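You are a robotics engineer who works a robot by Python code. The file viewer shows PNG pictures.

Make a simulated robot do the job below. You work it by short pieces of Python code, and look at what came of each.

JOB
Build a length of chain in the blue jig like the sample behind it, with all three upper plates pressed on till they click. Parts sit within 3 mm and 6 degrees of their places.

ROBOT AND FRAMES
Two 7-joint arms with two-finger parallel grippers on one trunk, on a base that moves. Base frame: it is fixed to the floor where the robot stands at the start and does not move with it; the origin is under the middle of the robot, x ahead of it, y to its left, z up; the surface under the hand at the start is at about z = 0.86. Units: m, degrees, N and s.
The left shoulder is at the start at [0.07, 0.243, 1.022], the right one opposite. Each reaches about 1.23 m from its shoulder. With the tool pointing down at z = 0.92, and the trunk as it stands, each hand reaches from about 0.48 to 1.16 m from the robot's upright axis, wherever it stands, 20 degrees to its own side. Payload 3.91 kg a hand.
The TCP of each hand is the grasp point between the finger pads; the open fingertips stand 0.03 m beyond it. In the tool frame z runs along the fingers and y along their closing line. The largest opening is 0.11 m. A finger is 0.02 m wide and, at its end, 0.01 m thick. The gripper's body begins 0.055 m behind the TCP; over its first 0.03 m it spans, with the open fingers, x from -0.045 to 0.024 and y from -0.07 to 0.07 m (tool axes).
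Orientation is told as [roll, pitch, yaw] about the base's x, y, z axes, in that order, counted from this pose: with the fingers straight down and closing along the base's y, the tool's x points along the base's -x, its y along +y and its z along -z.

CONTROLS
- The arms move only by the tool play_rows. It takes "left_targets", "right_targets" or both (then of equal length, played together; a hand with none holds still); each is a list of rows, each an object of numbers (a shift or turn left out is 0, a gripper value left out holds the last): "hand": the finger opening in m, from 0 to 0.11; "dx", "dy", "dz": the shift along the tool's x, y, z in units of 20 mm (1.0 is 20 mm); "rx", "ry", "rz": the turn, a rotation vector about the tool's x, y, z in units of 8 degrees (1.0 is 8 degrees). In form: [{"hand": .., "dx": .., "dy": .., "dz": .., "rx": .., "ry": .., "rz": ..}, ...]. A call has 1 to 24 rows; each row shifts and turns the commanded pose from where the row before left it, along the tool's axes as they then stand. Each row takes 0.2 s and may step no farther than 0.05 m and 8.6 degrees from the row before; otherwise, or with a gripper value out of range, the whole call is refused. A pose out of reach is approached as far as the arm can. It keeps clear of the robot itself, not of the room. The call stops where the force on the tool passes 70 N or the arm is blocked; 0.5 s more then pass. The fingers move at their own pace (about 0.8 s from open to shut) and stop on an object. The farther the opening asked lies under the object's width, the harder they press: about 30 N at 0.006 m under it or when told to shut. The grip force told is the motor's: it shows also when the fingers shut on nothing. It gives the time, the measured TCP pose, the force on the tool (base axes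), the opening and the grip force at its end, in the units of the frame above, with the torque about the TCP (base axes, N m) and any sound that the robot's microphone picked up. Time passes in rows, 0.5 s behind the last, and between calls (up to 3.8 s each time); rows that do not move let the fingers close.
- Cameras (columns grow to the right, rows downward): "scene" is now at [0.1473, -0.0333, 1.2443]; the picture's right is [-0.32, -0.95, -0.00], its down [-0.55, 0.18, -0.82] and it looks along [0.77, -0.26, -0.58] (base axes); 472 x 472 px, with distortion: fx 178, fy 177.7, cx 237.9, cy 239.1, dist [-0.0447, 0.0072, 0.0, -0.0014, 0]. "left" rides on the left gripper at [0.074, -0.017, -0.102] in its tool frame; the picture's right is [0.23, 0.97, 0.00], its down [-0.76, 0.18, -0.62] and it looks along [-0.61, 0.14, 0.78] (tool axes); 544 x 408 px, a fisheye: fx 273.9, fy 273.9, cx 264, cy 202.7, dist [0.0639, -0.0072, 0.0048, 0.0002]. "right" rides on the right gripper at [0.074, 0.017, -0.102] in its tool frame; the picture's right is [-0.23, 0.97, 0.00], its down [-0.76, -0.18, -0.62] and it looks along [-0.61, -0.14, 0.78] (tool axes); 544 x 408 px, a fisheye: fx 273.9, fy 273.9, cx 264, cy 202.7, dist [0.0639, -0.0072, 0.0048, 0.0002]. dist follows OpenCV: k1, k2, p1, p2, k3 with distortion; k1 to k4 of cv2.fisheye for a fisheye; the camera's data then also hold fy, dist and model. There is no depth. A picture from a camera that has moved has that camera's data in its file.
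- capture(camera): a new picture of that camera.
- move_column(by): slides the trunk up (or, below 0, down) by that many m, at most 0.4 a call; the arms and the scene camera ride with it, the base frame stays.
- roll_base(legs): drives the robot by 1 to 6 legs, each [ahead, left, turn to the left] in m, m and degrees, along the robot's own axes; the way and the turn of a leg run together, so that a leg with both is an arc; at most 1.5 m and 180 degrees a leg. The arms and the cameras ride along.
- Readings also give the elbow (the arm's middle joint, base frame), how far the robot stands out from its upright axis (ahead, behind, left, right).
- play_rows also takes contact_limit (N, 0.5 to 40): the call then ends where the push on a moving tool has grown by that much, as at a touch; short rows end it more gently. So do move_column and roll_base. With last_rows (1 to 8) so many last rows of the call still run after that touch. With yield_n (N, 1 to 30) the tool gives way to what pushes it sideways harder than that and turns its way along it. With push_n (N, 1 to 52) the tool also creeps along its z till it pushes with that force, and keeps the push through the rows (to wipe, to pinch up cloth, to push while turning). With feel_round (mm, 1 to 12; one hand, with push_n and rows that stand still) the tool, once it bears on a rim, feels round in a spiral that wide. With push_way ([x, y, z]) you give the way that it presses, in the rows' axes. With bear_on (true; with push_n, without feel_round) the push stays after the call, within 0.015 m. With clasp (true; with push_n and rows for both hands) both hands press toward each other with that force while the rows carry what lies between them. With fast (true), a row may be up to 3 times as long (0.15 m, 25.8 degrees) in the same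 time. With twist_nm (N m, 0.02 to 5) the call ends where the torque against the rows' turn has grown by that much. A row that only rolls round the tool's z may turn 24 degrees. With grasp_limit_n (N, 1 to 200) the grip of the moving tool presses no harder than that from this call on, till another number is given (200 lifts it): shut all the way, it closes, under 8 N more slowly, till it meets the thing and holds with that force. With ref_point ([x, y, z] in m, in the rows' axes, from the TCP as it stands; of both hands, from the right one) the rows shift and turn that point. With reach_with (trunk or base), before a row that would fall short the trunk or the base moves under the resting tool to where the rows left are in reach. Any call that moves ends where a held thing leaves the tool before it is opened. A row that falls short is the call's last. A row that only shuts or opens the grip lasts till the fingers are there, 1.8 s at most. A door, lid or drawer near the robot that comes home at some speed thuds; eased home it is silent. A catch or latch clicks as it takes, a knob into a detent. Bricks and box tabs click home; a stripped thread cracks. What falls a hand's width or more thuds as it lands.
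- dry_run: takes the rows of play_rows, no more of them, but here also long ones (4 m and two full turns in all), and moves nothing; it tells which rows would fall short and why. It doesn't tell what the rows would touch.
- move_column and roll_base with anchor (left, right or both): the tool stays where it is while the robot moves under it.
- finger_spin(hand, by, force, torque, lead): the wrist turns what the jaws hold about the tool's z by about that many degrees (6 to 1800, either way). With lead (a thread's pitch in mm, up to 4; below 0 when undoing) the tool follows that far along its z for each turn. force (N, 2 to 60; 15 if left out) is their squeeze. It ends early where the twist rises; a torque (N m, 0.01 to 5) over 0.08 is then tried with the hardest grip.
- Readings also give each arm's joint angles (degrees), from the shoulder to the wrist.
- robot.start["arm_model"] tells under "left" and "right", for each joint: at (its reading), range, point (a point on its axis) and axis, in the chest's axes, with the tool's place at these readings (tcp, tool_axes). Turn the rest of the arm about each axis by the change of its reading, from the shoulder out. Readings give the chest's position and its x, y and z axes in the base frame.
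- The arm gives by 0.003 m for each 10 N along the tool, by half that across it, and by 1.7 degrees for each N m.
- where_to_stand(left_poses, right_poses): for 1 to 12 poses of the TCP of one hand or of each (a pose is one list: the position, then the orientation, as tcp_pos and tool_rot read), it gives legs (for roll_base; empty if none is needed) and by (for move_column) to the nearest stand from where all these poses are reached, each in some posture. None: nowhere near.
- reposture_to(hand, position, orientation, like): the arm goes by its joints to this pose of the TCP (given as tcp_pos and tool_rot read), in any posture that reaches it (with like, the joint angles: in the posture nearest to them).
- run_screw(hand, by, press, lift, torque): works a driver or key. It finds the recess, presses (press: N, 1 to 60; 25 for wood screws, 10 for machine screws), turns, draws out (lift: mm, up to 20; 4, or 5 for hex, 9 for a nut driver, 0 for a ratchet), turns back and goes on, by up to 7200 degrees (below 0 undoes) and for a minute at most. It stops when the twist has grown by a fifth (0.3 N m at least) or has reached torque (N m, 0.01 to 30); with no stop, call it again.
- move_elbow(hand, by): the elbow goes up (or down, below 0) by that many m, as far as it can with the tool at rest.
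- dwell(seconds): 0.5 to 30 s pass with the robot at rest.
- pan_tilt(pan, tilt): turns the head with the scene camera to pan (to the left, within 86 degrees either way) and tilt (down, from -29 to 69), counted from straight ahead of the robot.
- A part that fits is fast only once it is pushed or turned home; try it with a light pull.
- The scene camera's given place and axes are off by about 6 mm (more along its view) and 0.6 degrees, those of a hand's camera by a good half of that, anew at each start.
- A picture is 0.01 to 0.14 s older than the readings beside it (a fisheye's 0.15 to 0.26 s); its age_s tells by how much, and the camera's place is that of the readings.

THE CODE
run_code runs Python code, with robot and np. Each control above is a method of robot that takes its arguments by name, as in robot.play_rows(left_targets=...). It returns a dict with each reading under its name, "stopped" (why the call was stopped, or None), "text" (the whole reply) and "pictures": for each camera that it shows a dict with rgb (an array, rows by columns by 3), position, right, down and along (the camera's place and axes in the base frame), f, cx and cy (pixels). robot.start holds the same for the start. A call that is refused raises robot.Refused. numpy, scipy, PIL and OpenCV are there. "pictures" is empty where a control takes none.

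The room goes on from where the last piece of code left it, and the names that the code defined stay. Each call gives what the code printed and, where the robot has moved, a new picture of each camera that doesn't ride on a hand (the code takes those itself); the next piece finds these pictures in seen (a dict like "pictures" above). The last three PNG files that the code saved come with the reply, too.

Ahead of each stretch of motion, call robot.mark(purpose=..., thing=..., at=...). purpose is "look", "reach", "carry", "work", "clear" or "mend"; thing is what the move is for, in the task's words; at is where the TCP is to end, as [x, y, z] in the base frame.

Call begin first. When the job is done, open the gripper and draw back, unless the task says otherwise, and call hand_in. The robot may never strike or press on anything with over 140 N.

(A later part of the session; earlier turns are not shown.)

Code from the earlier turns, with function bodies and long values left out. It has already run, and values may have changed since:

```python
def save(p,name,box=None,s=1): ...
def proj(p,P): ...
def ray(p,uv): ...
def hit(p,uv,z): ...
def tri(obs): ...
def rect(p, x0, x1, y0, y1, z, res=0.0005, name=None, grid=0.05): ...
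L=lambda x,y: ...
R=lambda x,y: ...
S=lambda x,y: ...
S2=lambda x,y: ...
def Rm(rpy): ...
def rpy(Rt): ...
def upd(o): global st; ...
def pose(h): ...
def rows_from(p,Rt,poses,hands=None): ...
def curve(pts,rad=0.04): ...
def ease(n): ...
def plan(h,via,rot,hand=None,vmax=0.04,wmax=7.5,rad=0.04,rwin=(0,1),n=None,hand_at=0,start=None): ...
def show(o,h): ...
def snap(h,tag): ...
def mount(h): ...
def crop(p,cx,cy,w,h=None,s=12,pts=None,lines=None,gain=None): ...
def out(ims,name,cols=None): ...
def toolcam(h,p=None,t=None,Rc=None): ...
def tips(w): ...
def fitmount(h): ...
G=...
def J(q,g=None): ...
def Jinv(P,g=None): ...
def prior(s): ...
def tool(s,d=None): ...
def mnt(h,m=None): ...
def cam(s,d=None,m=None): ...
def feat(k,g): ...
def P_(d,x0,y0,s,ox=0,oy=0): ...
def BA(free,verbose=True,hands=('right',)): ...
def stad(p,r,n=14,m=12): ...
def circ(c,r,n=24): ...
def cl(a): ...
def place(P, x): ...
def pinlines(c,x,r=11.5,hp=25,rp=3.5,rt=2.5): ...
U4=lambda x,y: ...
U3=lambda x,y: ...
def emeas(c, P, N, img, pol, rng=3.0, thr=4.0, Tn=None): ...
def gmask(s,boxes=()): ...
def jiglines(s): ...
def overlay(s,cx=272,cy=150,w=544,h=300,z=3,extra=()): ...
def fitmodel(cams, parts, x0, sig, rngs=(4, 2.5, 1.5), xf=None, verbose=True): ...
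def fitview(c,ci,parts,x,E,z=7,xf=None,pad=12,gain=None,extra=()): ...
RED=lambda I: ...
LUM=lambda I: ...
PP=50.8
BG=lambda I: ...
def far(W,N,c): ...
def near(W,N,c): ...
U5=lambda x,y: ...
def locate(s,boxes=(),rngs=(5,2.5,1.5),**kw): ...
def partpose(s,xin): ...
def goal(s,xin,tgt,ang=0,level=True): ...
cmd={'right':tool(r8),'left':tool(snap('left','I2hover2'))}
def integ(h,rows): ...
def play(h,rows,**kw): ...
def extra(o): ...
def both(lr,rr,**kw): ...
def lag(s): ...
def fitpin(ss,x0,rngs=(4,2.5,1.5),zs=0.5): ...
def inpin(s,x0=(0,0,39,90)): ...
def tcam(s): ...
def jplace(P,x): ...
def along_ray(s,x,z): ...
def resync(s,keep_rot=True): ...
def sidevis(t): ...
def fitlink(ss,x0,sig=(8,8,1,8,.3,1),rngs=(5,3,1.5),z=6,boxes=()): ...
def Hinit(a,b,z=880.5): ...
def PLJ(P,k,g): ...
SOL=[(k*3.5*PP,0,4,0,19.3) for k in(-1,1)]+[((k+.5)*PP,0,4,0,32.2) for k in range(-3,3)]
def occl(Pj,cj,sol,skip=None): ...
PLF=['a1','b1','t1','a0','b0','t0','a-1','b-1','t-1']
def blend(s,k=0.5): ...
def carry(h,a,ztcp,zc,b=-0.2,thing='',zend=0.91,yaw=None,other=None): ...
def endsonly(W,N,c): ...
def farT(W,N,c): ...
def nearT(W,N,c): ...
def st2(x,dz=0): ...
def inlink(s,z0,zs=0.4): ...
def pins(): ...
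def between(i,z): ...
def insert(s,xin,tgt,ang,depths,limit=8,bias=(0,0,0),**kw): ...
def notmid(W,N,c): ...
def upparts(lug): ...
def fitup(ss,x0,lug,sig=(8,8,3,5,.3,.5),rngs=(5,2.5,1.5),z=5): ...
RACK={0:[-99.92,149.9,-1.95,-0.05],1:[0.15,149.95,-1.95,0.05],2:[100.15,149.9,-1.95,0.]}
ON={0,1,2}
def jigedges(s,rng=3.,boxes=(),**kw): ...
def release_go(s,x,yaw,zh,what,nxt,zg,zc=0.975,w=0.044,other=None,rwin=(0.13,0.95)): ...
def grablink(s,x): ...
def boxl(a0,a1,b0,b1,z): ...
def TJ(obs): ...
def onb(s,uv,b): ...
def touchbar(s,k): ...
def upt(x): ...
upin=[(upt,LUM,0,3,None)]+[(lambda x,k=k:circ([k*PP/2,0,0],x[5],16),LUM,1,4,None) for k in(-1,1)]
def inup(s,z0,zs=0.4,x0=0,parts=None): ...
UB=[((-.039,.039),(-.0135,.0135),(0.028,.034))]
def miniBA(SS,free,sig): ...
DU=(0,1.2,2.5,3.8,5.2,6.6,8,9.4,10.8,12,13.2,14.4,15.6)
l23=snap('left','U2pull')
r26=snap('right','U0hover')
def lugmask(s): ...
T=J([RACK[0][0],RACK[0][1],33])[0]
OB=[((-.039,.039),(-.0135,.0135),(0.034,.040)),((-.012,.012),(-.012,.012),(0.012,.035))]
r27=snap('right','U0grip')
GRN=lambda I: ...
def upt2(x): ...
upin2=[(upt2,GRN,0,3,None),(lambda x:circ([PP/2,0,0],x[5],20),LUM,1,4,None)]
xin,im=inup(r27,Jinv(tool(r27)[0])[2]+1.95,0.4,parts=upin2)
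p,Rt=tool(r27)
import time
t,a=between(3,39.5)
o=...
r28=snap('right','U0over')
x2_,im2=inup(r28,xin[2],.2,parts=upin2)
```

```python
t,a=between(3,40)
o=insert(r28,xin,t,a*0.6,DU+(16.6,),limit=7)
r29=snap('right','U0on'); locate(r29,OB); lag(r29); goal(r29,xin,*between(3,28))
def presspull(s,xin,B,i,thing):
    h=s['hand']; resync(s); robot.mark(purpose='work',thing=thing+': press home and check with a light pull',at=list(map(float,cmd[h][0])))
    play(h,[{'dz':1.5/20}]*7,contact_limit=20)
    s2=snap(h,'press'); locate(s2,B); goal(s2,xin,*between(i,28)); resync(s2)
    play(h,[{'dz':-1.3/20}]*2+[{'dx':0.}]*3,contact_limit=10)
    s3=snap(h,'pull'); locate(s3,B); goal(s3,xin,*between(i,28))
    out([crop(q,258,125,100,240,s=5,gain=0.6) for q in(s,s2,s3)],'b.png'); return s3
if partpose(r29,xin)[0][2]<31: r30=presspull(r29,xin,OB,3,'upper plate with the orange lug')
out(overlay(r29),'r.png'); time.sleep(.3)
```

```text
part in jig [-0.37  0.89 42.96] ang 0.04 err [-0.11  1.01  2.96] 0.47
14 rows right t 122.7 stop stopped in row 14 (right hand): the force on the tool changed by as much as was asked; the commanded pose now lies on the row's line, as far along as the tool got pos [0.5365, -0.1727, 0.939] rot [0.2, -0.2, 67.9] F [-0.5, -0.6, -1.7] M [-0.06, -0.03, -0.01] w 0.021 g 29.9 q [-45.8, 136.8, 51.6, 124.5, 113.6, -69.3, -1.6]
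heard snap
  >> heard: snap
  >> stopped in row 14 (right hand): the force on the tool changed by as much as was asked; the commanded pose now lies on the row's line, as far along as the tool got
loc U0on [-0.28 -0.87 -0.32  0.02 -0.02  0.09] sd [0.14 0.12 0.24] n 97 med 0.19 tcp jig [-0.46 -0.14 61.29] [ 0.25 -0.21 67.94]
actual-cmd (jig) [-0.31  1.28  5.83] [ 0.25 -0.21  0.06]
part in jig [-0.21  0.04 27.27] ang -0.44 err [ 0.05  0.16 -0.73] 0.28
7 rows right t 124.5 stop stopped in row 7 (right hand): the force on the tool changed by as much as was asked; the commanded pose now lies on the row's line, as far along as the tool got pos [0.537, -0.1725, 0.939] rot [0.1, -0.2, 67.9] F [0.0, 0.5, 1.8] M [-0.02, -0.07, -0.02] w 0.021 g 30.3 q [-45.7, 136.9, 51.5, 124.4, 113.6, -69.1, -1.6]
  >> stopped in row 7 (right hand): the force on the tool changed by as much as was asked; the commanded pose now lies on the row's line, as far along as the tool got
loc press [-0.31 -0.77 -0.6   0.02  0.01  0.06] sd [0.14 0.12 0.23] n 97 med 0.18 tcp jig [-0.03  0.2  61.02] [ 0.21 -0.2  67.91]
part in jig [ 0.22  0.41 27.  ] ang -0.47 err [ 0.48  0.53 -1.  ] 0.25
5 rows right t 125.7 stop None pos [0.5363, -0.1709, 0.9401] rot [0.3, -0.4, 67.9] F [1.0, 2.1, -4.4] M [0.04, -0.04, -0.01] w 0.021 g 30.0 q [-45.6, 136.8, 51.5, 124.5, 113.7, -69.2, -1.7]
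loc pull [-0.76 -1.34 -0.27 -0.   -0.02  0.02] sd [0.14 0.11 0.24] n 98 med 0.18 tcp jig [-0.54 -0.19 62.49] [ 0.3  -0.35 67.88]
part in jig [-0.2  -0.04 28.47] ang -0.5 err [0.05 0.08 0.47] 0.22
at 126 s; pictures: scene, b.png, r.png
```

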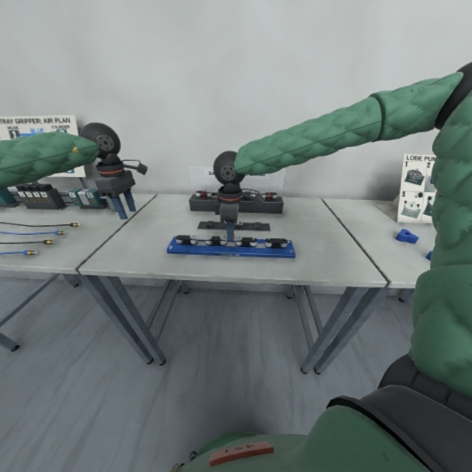

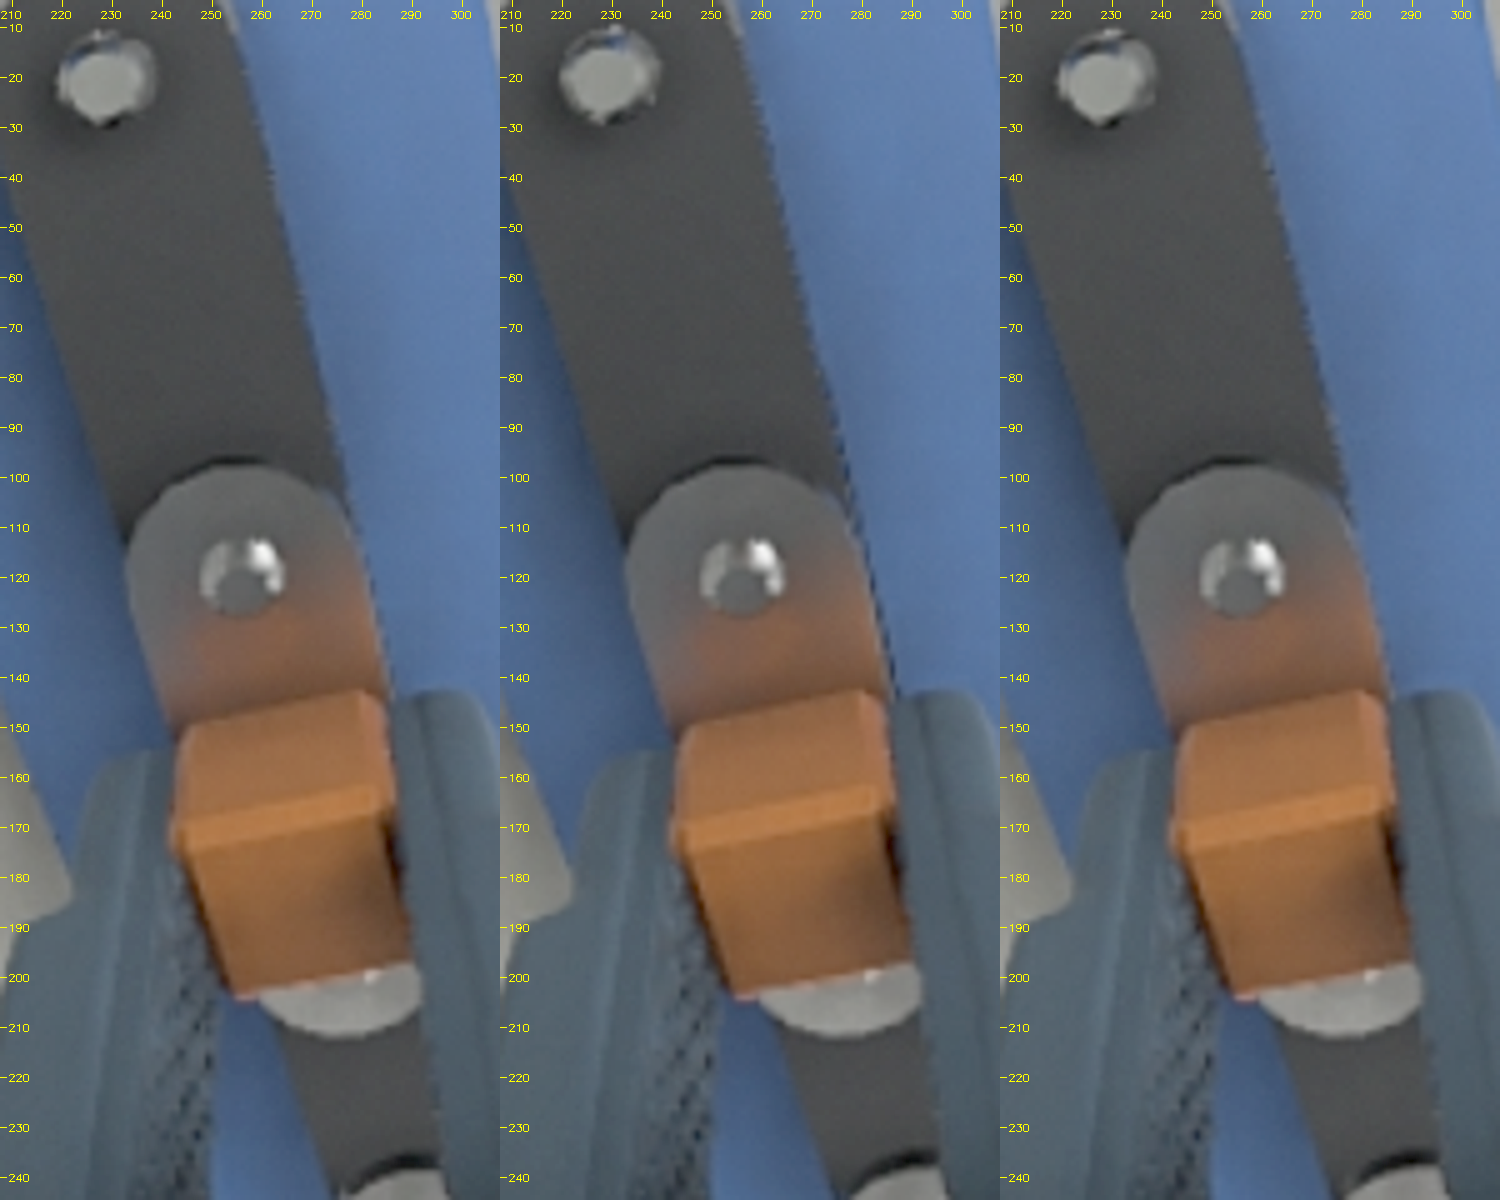

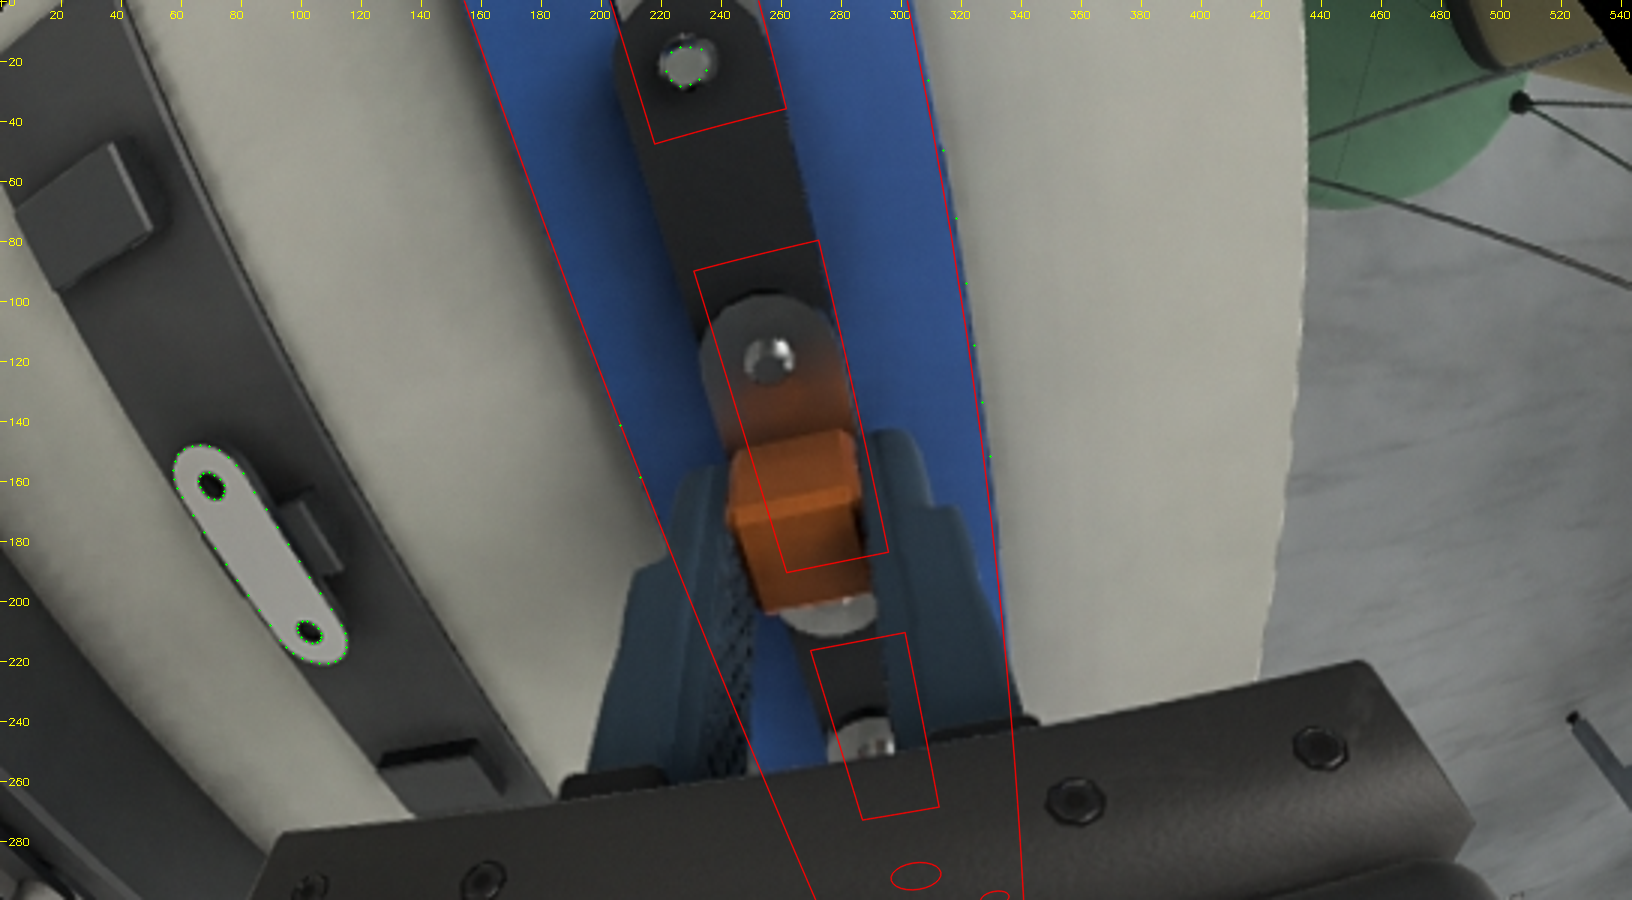

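```python
SOL+= [(0,PP/2,12,23,28),(0,0,15,28,50)]
resync(r30); p=cmd['right'][0]
robot.mark(purpose='clear',thing='upper plate with the orange lug',at=[float(p[0]),float(p[1]),0.988])
o=play('right',[{'dz':1.3/20},{'dz':1.2/20},{'hand':0.035}])
p=cmd['right'][0]; T=J([RACK[1][0],RACK[1][1],42])[0]
robot.mark(purpose='reach',thing='right upper plate',at=[float(T[0]),float(T[1]),0.903])
o=play('right',plan('right',[[p[0],p[1],0.988],[T[0],T[1],0.975],T],[0,0,G['A']],start=cmd['right'],rwin=(.2,.9),vmax=0.04,rad=0.03)+[{'dx':0.}])
r31=snap('right','U1hover'); locate(r31); lag(r31); out(overlay(r31),'r.png')
xu,ims=fitup([r31],RACK[1]+[12,4.1],False,sig=(3,3,.3,2,.2,.2),rngs=(2,1.5))
```

```text
3 rows right t 126.8 stop None pos [0.5351, -0.1725, 0.9373] rot [-0.1, -0.4, 67.9] F [0.4, 0.5, -0.4] M [0.02, -0.01, -0.01] w 0.035 g 0.0 q [-45.5, 136.8, 51.2, 124.7, 113.2, -68.9, -1.4]
9 rows right t 129.6 stop None pos [0.6748, -0.2279, 0.92] rot [0.1, -0.2, 68.4] F [0.3, -0.5, -0.5] M [0.0, 0.01, -0.01] w 0.035 g 0.1 q [-52.5, 138.2, 50.6, 106.8, 113.2, -71.1, -16.7]
loc U1hover [ 0.12  0.04 -0.2   0.    0.02 -0.04] sd [0.11 0.13 0.18] n 92 med 0.21 tcp jig [  0.23 149.59  42.66] [ 0.13 -0.22 68.37]
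actual-cmd (jig) [ 0.08 -0.36  0.66] [ 0.13 -0.22  0.02]
fit [  0.38 150.    -2.34  -0.12  12.08   4.13] sd [0.15 0.05 0.28 0.11 0.06 0.05] n 73 med 0.14
at 130 s; pictures: scene, r.png
```

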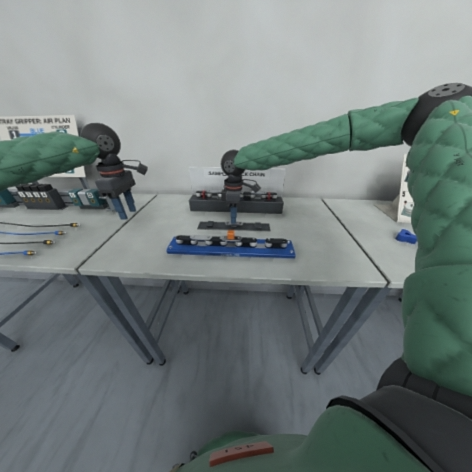

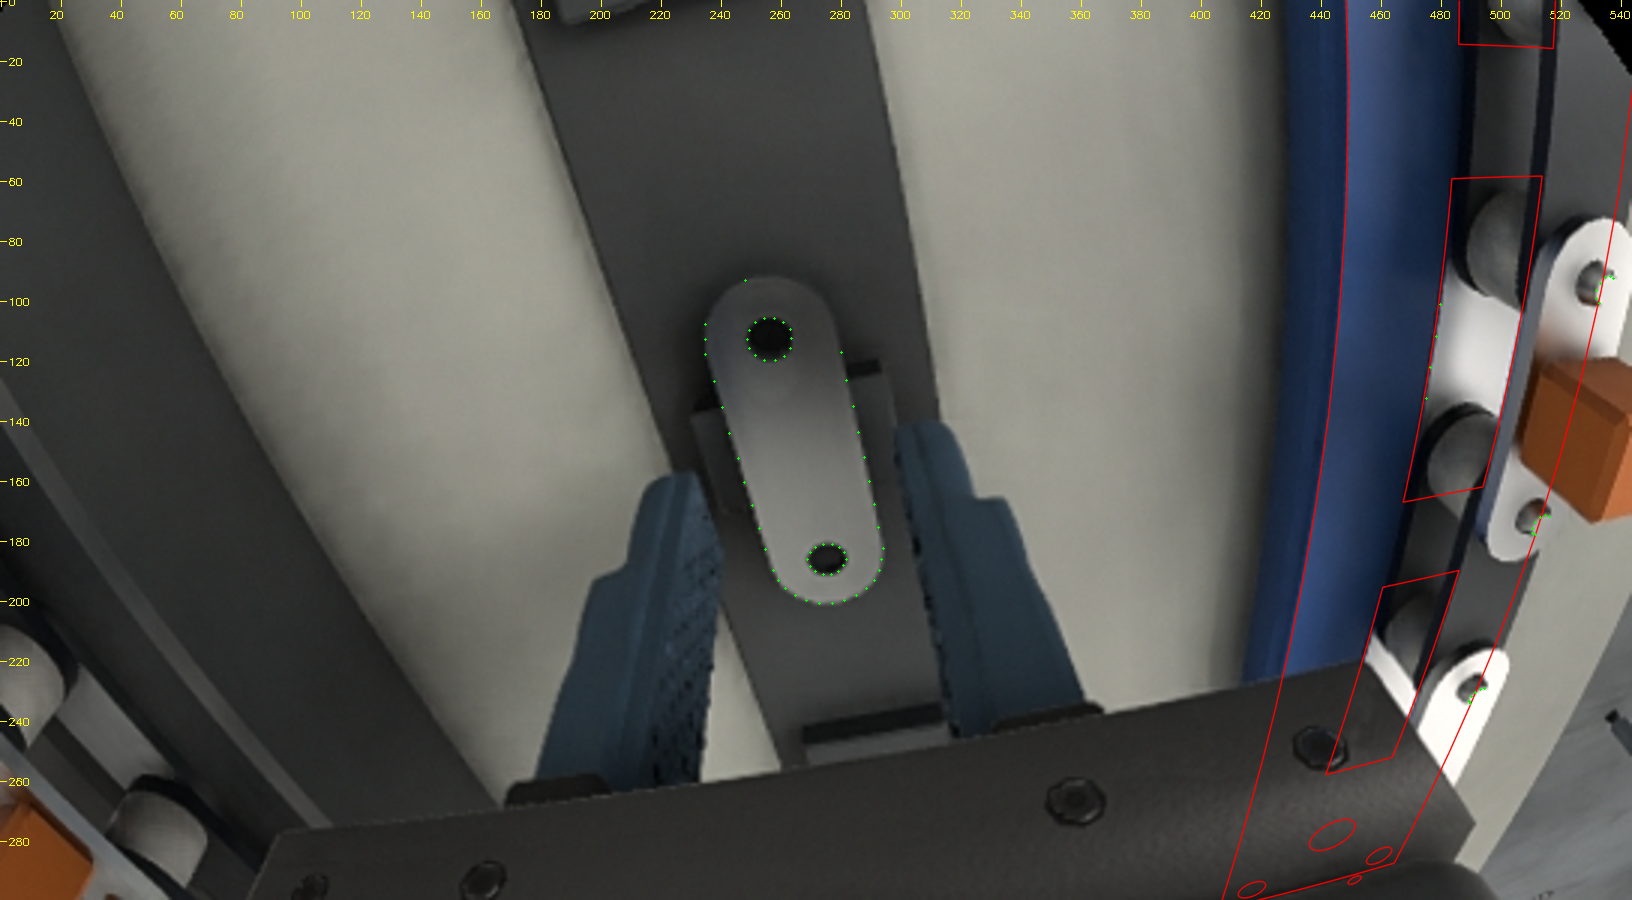

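```python
o=touchbar(r31,1)
assert o['stopped']
o=play('right',[{'dz':-0.1/20,'hand':0.0}])
ON.discard(1)
r32=snap('right','U1grip'); assert 0.021<o['right_grip_width']<0.025
def upt(x):
    P,N=stad(PP,x[4],20,8); m=np.abs(N[:,0])>0.05; return P[m],N[m]
upin[0]=(upt,LUM,0,3,None)
xin,im=inup(r32,28.5,1.5); out(im,'b.png')
assert abs(xin[0])<3 and xin[2]<29.7
p,Rt=tool(r32); cmd['right']=(J(RACK[1][:3])[0]-Rt@xin[:3]/1000,cmd['right'][1]); lag(r32)
t,a=between(1,39.5)
o=carry('right',t[0]+xin[0],41+xin[2],0.98,b=t[1]-0.3,thing='right upper plate onto its two pins',zend=0.933)
r33=snap('right','U1over'); locate(r33,UB); lag(r33); x2_,im2=inup(r33,xin[2],.2); goal(r33,xin,t,a)
out(overlay(r33),'r.png'); out([im,im2],'b.png'); time.sleep(.3)
```

```text
11 rows right t 131.8 stop stopped in row 9 (right hand): the force on the tool changed by as much as was asked; the commanded pose now lies on the row's line, as far along as the tool got pos [0.6761, -0.2256, 0.9034] rot [0.1, -0.1, 68.4] F [-0.6, -0.4, 1.2] M [-0.04, 0.0, -0.04] w 0.035 g 0.0 q [-53.5, 138.5, 50.0, 107.0, 112.3, -69.8, -16.3]
  >> stopped in row 9 (right hand): the force on the tool changed by as much as was asked; the commanded pose now lies on the row's line, as far along as the tool got
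1 rows right t 132.5 stop None pos [0.6755, -0.2262, 0.905] rot [0.1, -0.1, 68.4] F [0.2, -0.8, 0.2] M [0.0, 0.01, 0.0] w 0.0228 g 29.6 q [-53.4, 138.5, 50.0, 107.1, 112.4, -69.9, -16.2]
fit [-0.2  -0.35 29.55  0.04 12.    4.17] sd [0.15 0.06 0.27 0.1  0.07 0.04] n 69 med 0.13
actual-cmd (jig) [ 1.9  -0.6   0.15] [ 0.1  -0.2  -0.03]
every row is in reach
13 rows right t 135.4 stop None pos [0.4978, -0.2661, 0.9477] rot [0.1, -0.2, 68.4] F [0.4, -0.4, 0.0] M [-0.02, -0.03, 0.0] w 0.0228 g 30.1 q [-40.1, 124.4, 47.3, 129.5, 110.9, -74.8, -7.4]
loc U1over [ 0.46 -0.17 -0.54  0.   -0.    0.  ] sd [0.41 0.96 0.49] n 19 med 0.05 tcp jig [-101.48   -0.79   70.45] [ 0.1  -0.26 68.34]
actual-cmd (jig) [ 0.13  0.17 -0.1 ] [ 0.1  -0.26 -0.01]
fit [-0.12 -0.28 29.46  0.21 12.02  4.1 ] sd [0.11 0.06 0.17 0.11 0.06 0.05] n 63 med 0.11
part in jig [-101.15   -0.5    40.9 ] ang -0.05 err [0.27 0.17 1.4 ] -0.12
at 135 s; pictures: scene, r.png, b.png
```

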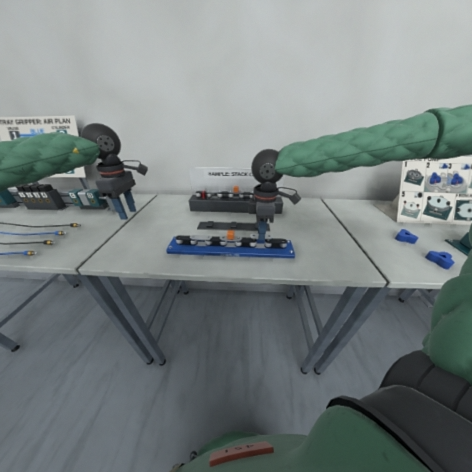

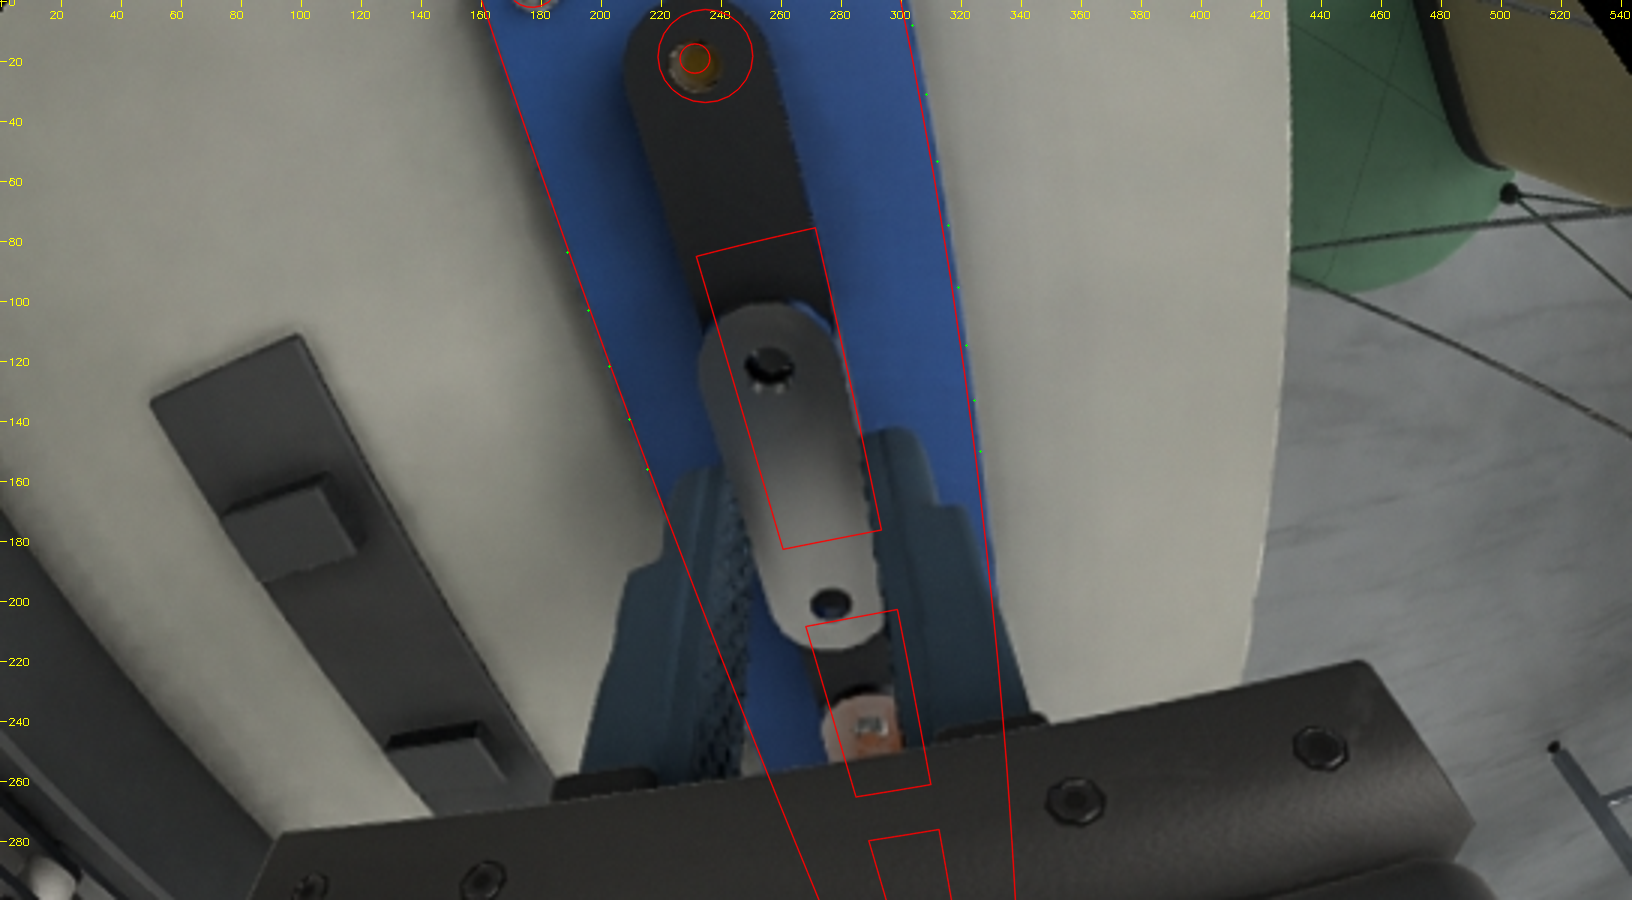

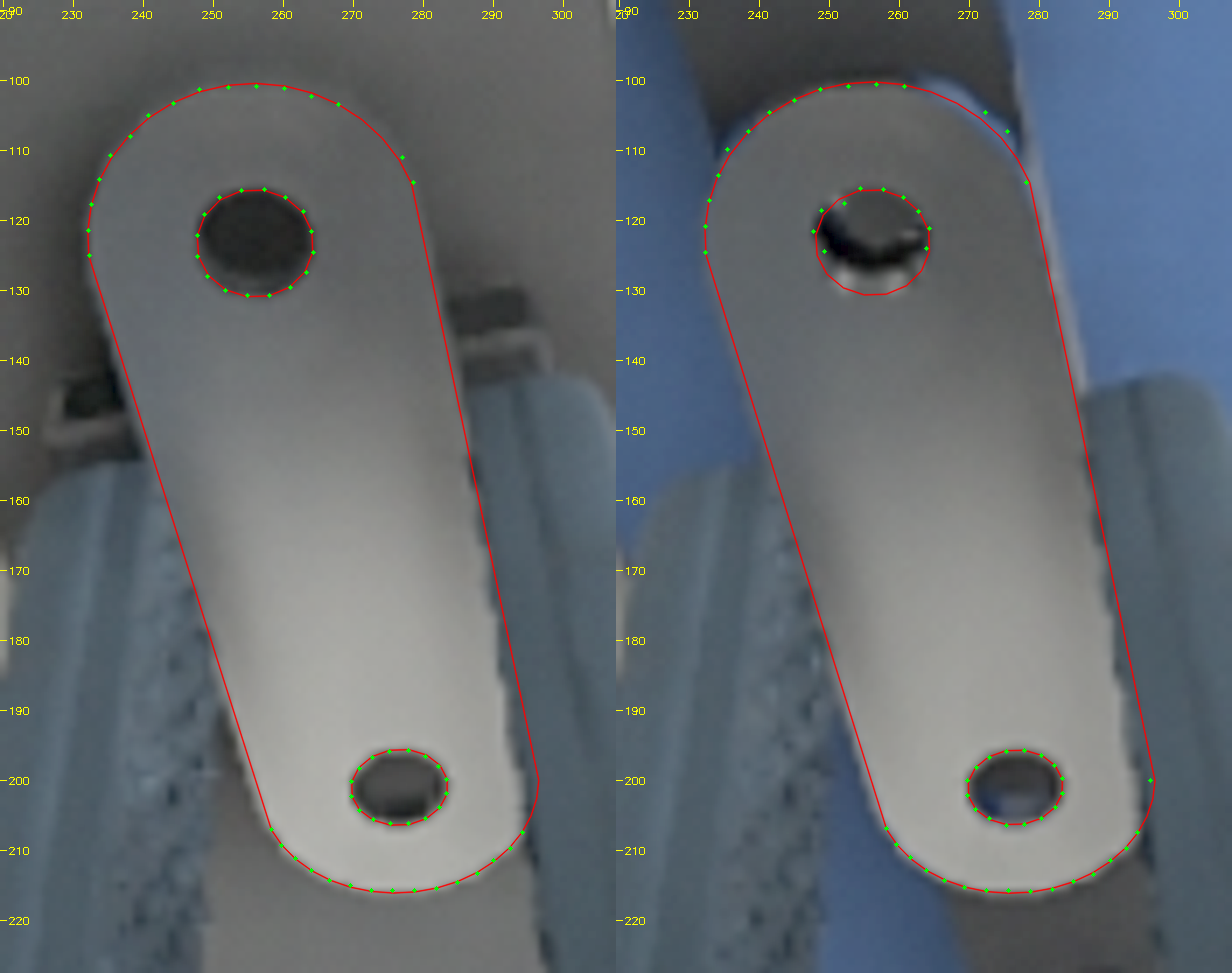

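```python
c=cam(r33); P=pins()
Ls=jiglines(r33)+[proj(c,J(cl(circ(P[1]+[0,0,32.3],2.8)[0]))),proj(c,J(cl(circ(P[0]+[0,0,23],4.5)[0]))),proj(c,J(cl(circ(P[0]+[0,0,23],12)[0])))]
out([crop(r33,232,20,40,40,s=14,gain=0.6,lines=Ls),crop(r33,256,120,40,40,s=14,gain=0.6,lines=Ls),crop(r33,180,15,40,40,s=14,gain=0.6,lines=Ls),crop(r33,232,20,40,40,s=14,gain=0.6),crop(r33,256,120,40,40,s=14,gain=0.6),crop(r33,180,15,40,40,s=14,gain=0.6)],'c.png',3); time.sleep(.3)
```

```text
at 135 s; pictures: c.png
```

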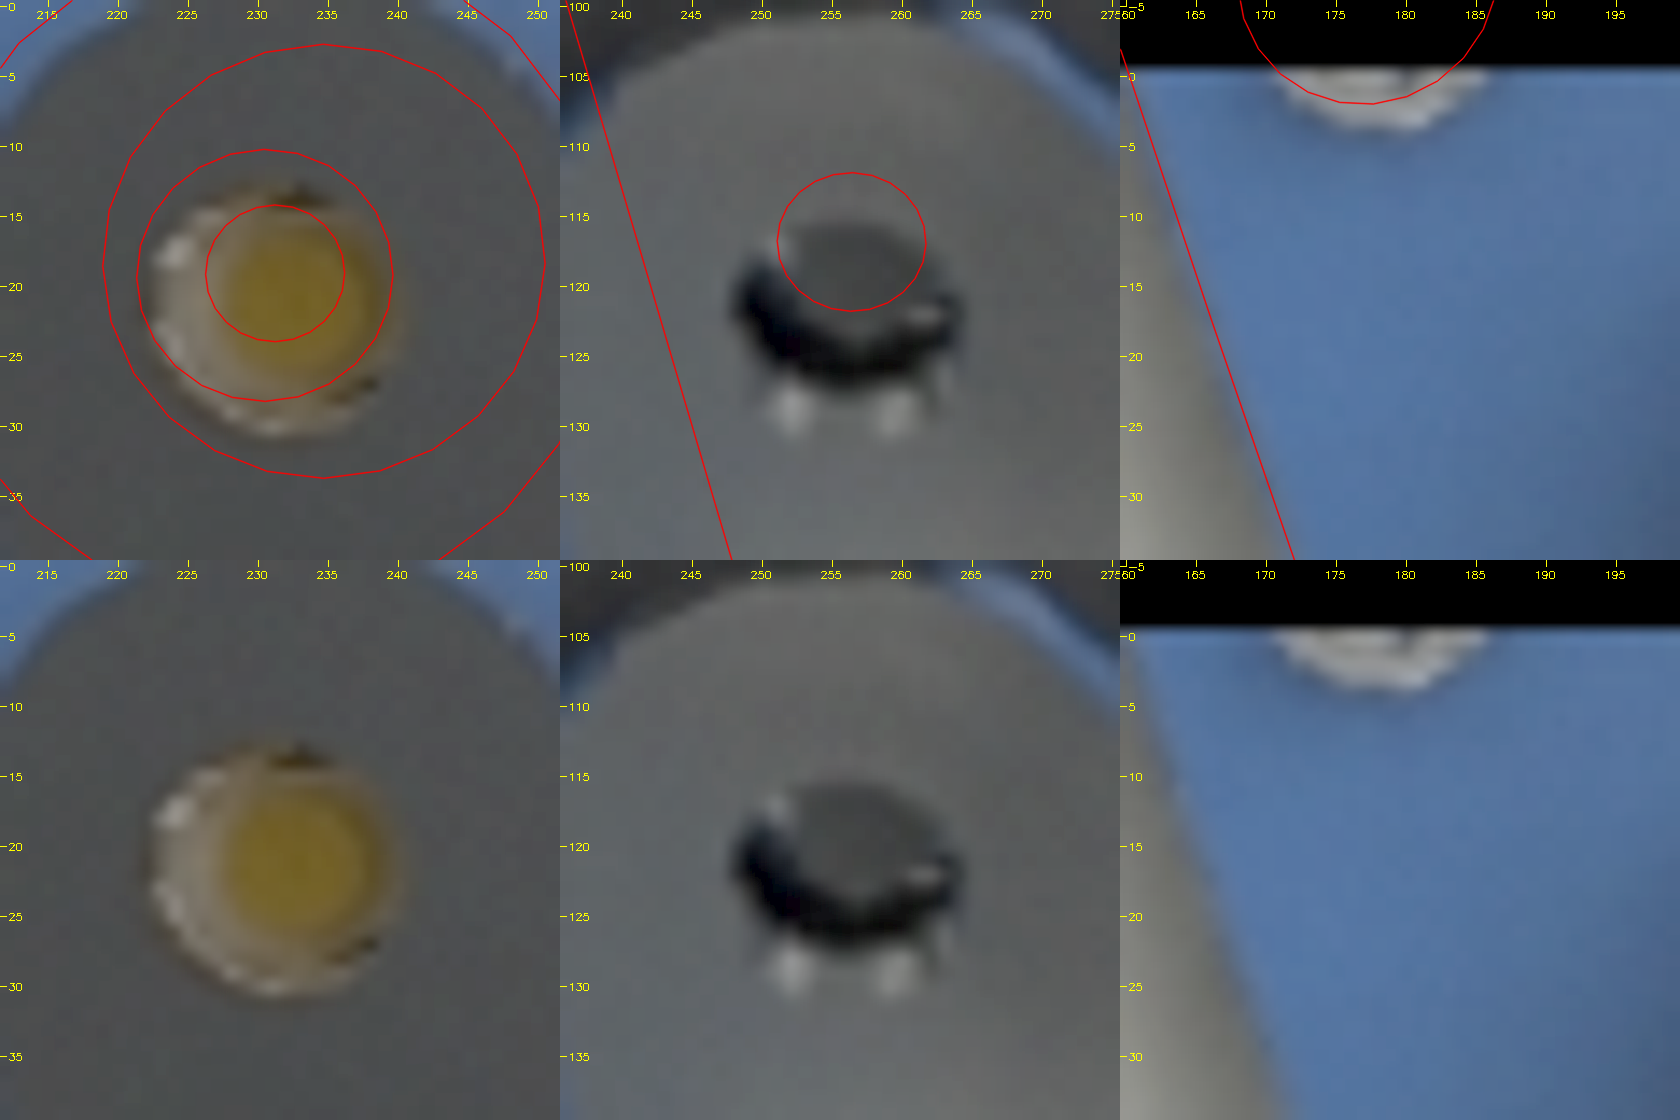

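```python
r33['d'][:3]+=(J([-1.0,0,0])[0]-J([0,0,0])[0])*1000
t,a=between(1,39.4)
o=insert(r33,xin,t,0,DU+(16.4,),limit=7)
r34=snap('right','U1on'); locate(r34,UB); lag(r34); goal(r34,xin,*between(1,28))
if partpose(r34,xin)[0][2]<30.5: r35=presspull(r34,xin,UB,1,'right upper plate')
out(overlay(r34),'r.png'); time.sleep(.3)
```

```text
part in jig [-102.15   -0.5    40.9 ] ang -0.05 err [-0.73  0.17  1.5 ] -0.05
14 rows right t 138.4 stop stopped in row 13 (right hand): the force on the tool changed by as much as was asked; the commanded pose now lies on the row's line, as far along as the tool got pos [0.499, -0.2656, 0.9344] rot [0.1, -0.2, 68.4] F [0.6, 1.0, -1.0] M [-0.04, -0.03, 0.02] w 0.0228 g 29.8 q [-40.8, 124.6, 46.5, 129.8, 109.7, -73.6, -7.0]
heard snap
  >> heard: snap
  >> stopped in row 13 (right hand): the force on the tool changed by as much as was asked; the commanded pose now lies on the row's line, as far along as the tool got
loc U1on [ 0.23 -0.09 -0.49  0.   -0.    0.01] sd [0.4  0.94 0.44] n 18 med 0.13 tcp jig [-101.02   -0.48   57.48] [ 0.1  -0.24 68.36]
actual-cmd (jig) [-0.14  0.66  4.84] [ 0.1  -0.24 -0.05]
part in jig [-100.69   -0.18   27.94] ang -0.04 err [ 0.72  0.48 -0.06] -0.11
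7 rows right t 140.2 stop stopped in row 6 (right hand): the force on the tool changed by as much as was asked; the commanded pose now lies on the row's line, as far along as the tool got pos [0.4987, -0.2645, 0.9347] rot [-0.2, -0.3, 68.5] F [1.1, -1.0, 2.3] M [0.0, -0.04, 0.02] w 0.0228 g 30.5 q [-40.7, 124.8, 46.3, 129.8, 109.5, -73.4, -6.8]
  >> stopped in row 6 (right hand): the force on the tool changed by as much as was asked; the commanded pose now lies on the row's line, as far along as the tool got
loc press [ 0.35 -0.13 -0.67  0.   -0.   -0.  ] sd [0.4  0.95 0.46] n 19 med 0.19 tcp jig [-99.97  -0.25  57.26] [-0.22 -0.26 68.41]
part in jig [-99.64   0.21  27.72] ang 0.01 err [ 1.78  0.88 -0.28] -0.05
5 rows right t 141.3 stop None pos [0.4983, -0.2649, 0.9353] rot [-0.1, -0.3, 68.5] F [0.9, 0.6, -2.4] M [0.05, 0.01, 0.0] w 0.0228 g 30.3 q [-40.6, 124.7, 46.3, 130.0, 109.6, -73.5, -6.8]
loc pull [-0.32  0.12 -0.53  0.    0.   -0.01] sd [0.4  0.95 0.47] n 18 med 0.16 tcp jig [-100.34   -1.07   58.23] [-0.14 -0.23 68.42]
part in jig [-100.02   -0.65   28.68] ang 0.03 err [1.4  0.02 0.68] -0.04
at 141 s; pictures: scene, b.png, r.png
```

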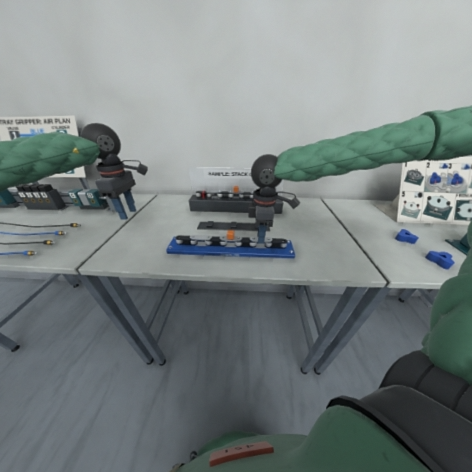

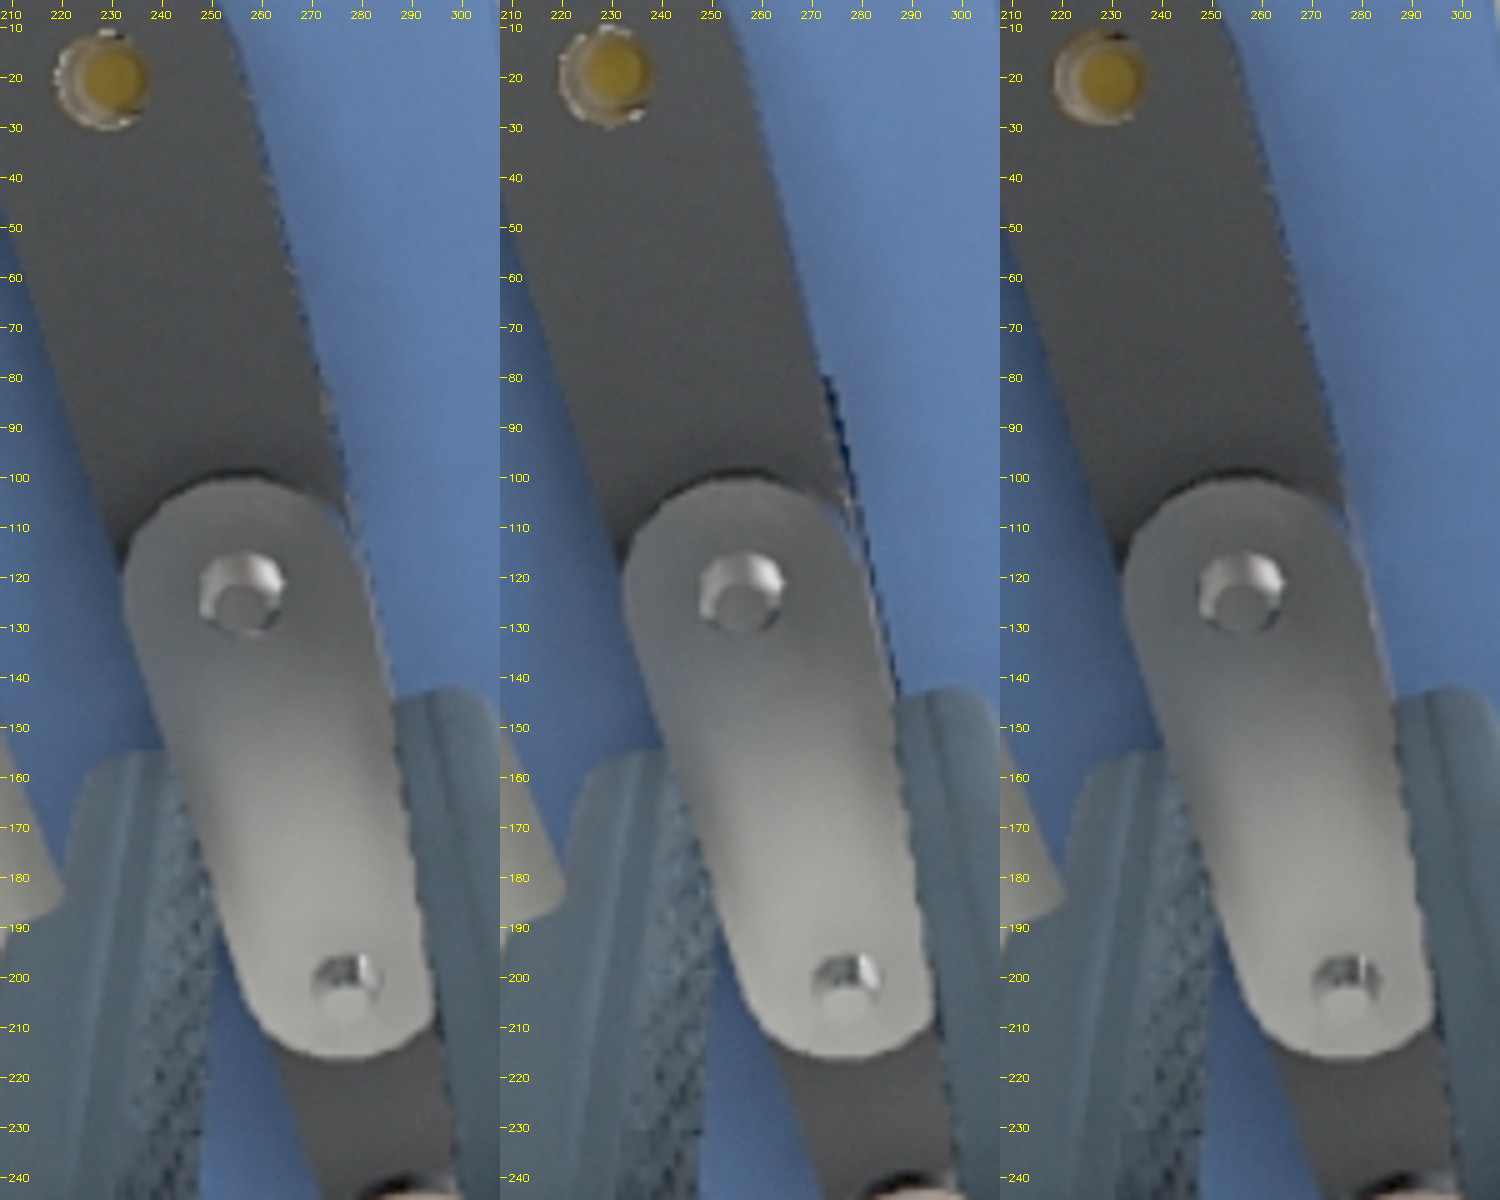

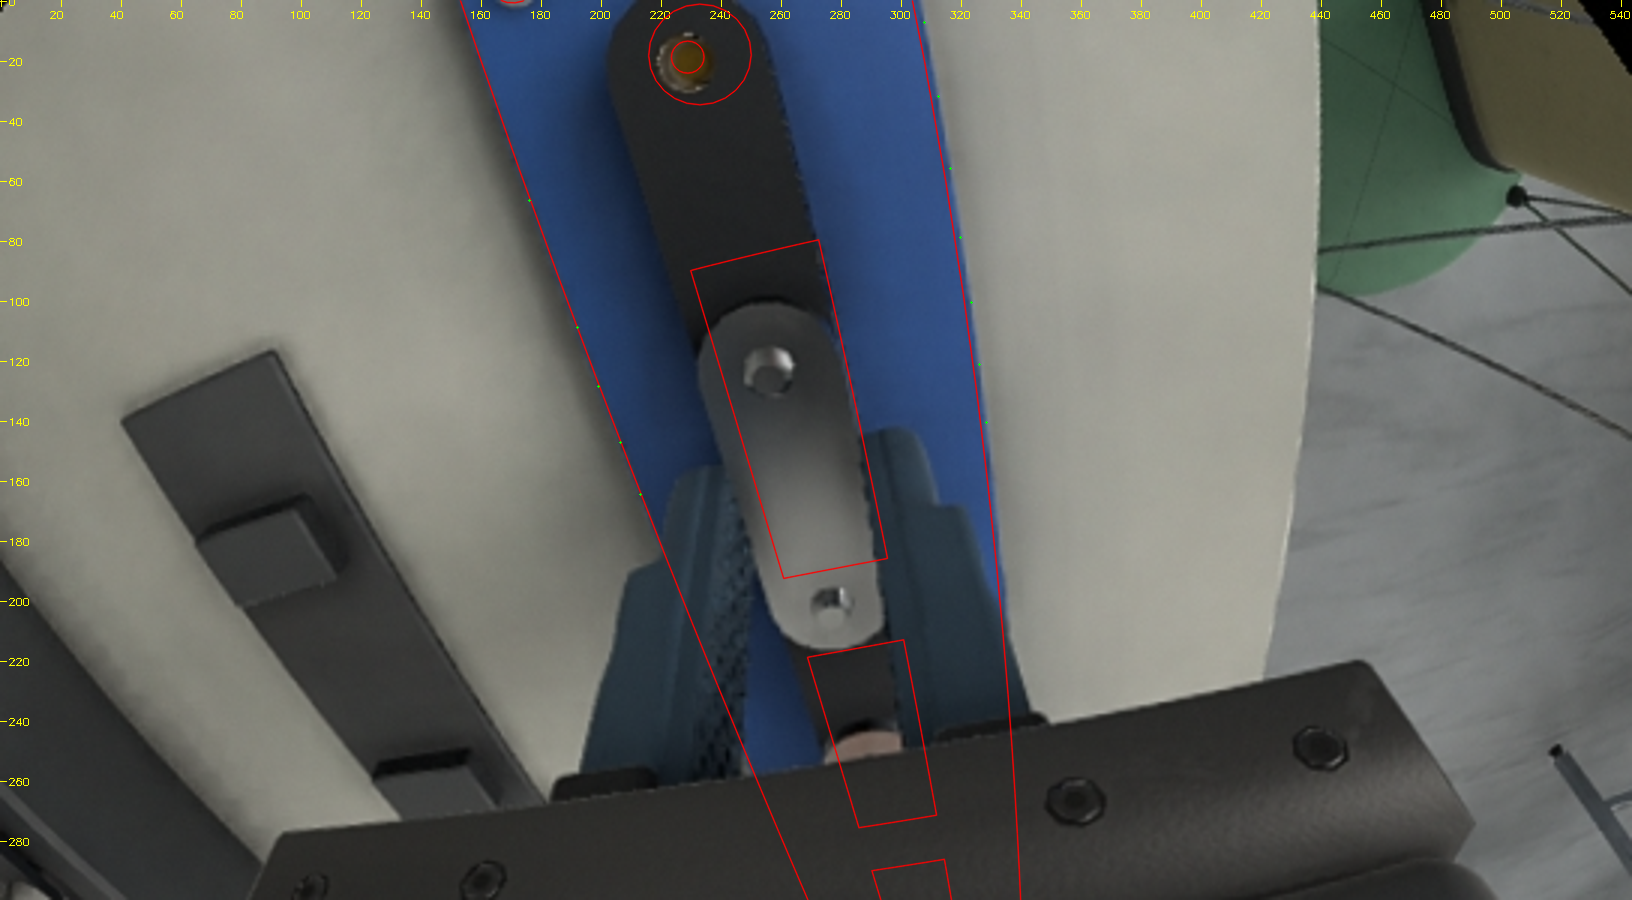

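```python
SOL.append((-2*PP,PP/2,12,23,28))
resync(r35); W=J([-140,130,200])[0]
robot.mark(purpose='clear',thing='right upper plate',at=list(map(float,W)))
o=play('right',[{'dz':1.3/20},{'dz':1.2/20},{'hand':0.044}])
p=cmd['right'][0]
o=play('right',plan('right',[p+[0,0,.08],W],[0,0,G['A']],start=cmd['right'],vmax=0.04))
r36=snap('right','final'); locate(r36); l24=snap('left','final')
save(r36,'r.png',s=2.5); save(l24,'l.png',s=1.5)
sc2=robot.capture(camera='scene')['pictures']['scene']; save(sc2,'c.png',(155,160,310,265),9); time.sleep(.3)
```

```text
3 rows right t 142.6 stop None pos [0.4976, -0.266, 0.9343] rot [-0.1, -0.3, 68.5] F [-0.2, -0.4, 0.6] M [0.0, -0.03, 0.01] w 0.0438 g 0.0 q [-40.6, 124.7, 46.2, 130.0, 109.6, -73.4, -6.8]
8 rows right t 144.7 stop None pos [0.6056, -0.3506, 1.079] rot [0.0, -0.2, 68.4] F [0.1, -0.2, 0.2] M [0.01, -0.01, -0.01] w 0.0438 g 0.0 q [-36.5, 125.1, 49.8, 109.4, 118.1, -87.1, -25.0]
loc final [-0.18  0.3   0.63  0.01  0.02  0.03] sd [0.34 0.4  0.59] n 62 med 0.22 tcp jig [-140.63  130.15  202.15] [-0.01 -0.22 68.45]
at 145 s; pictures: scene, r.png, l.png, c.png
```

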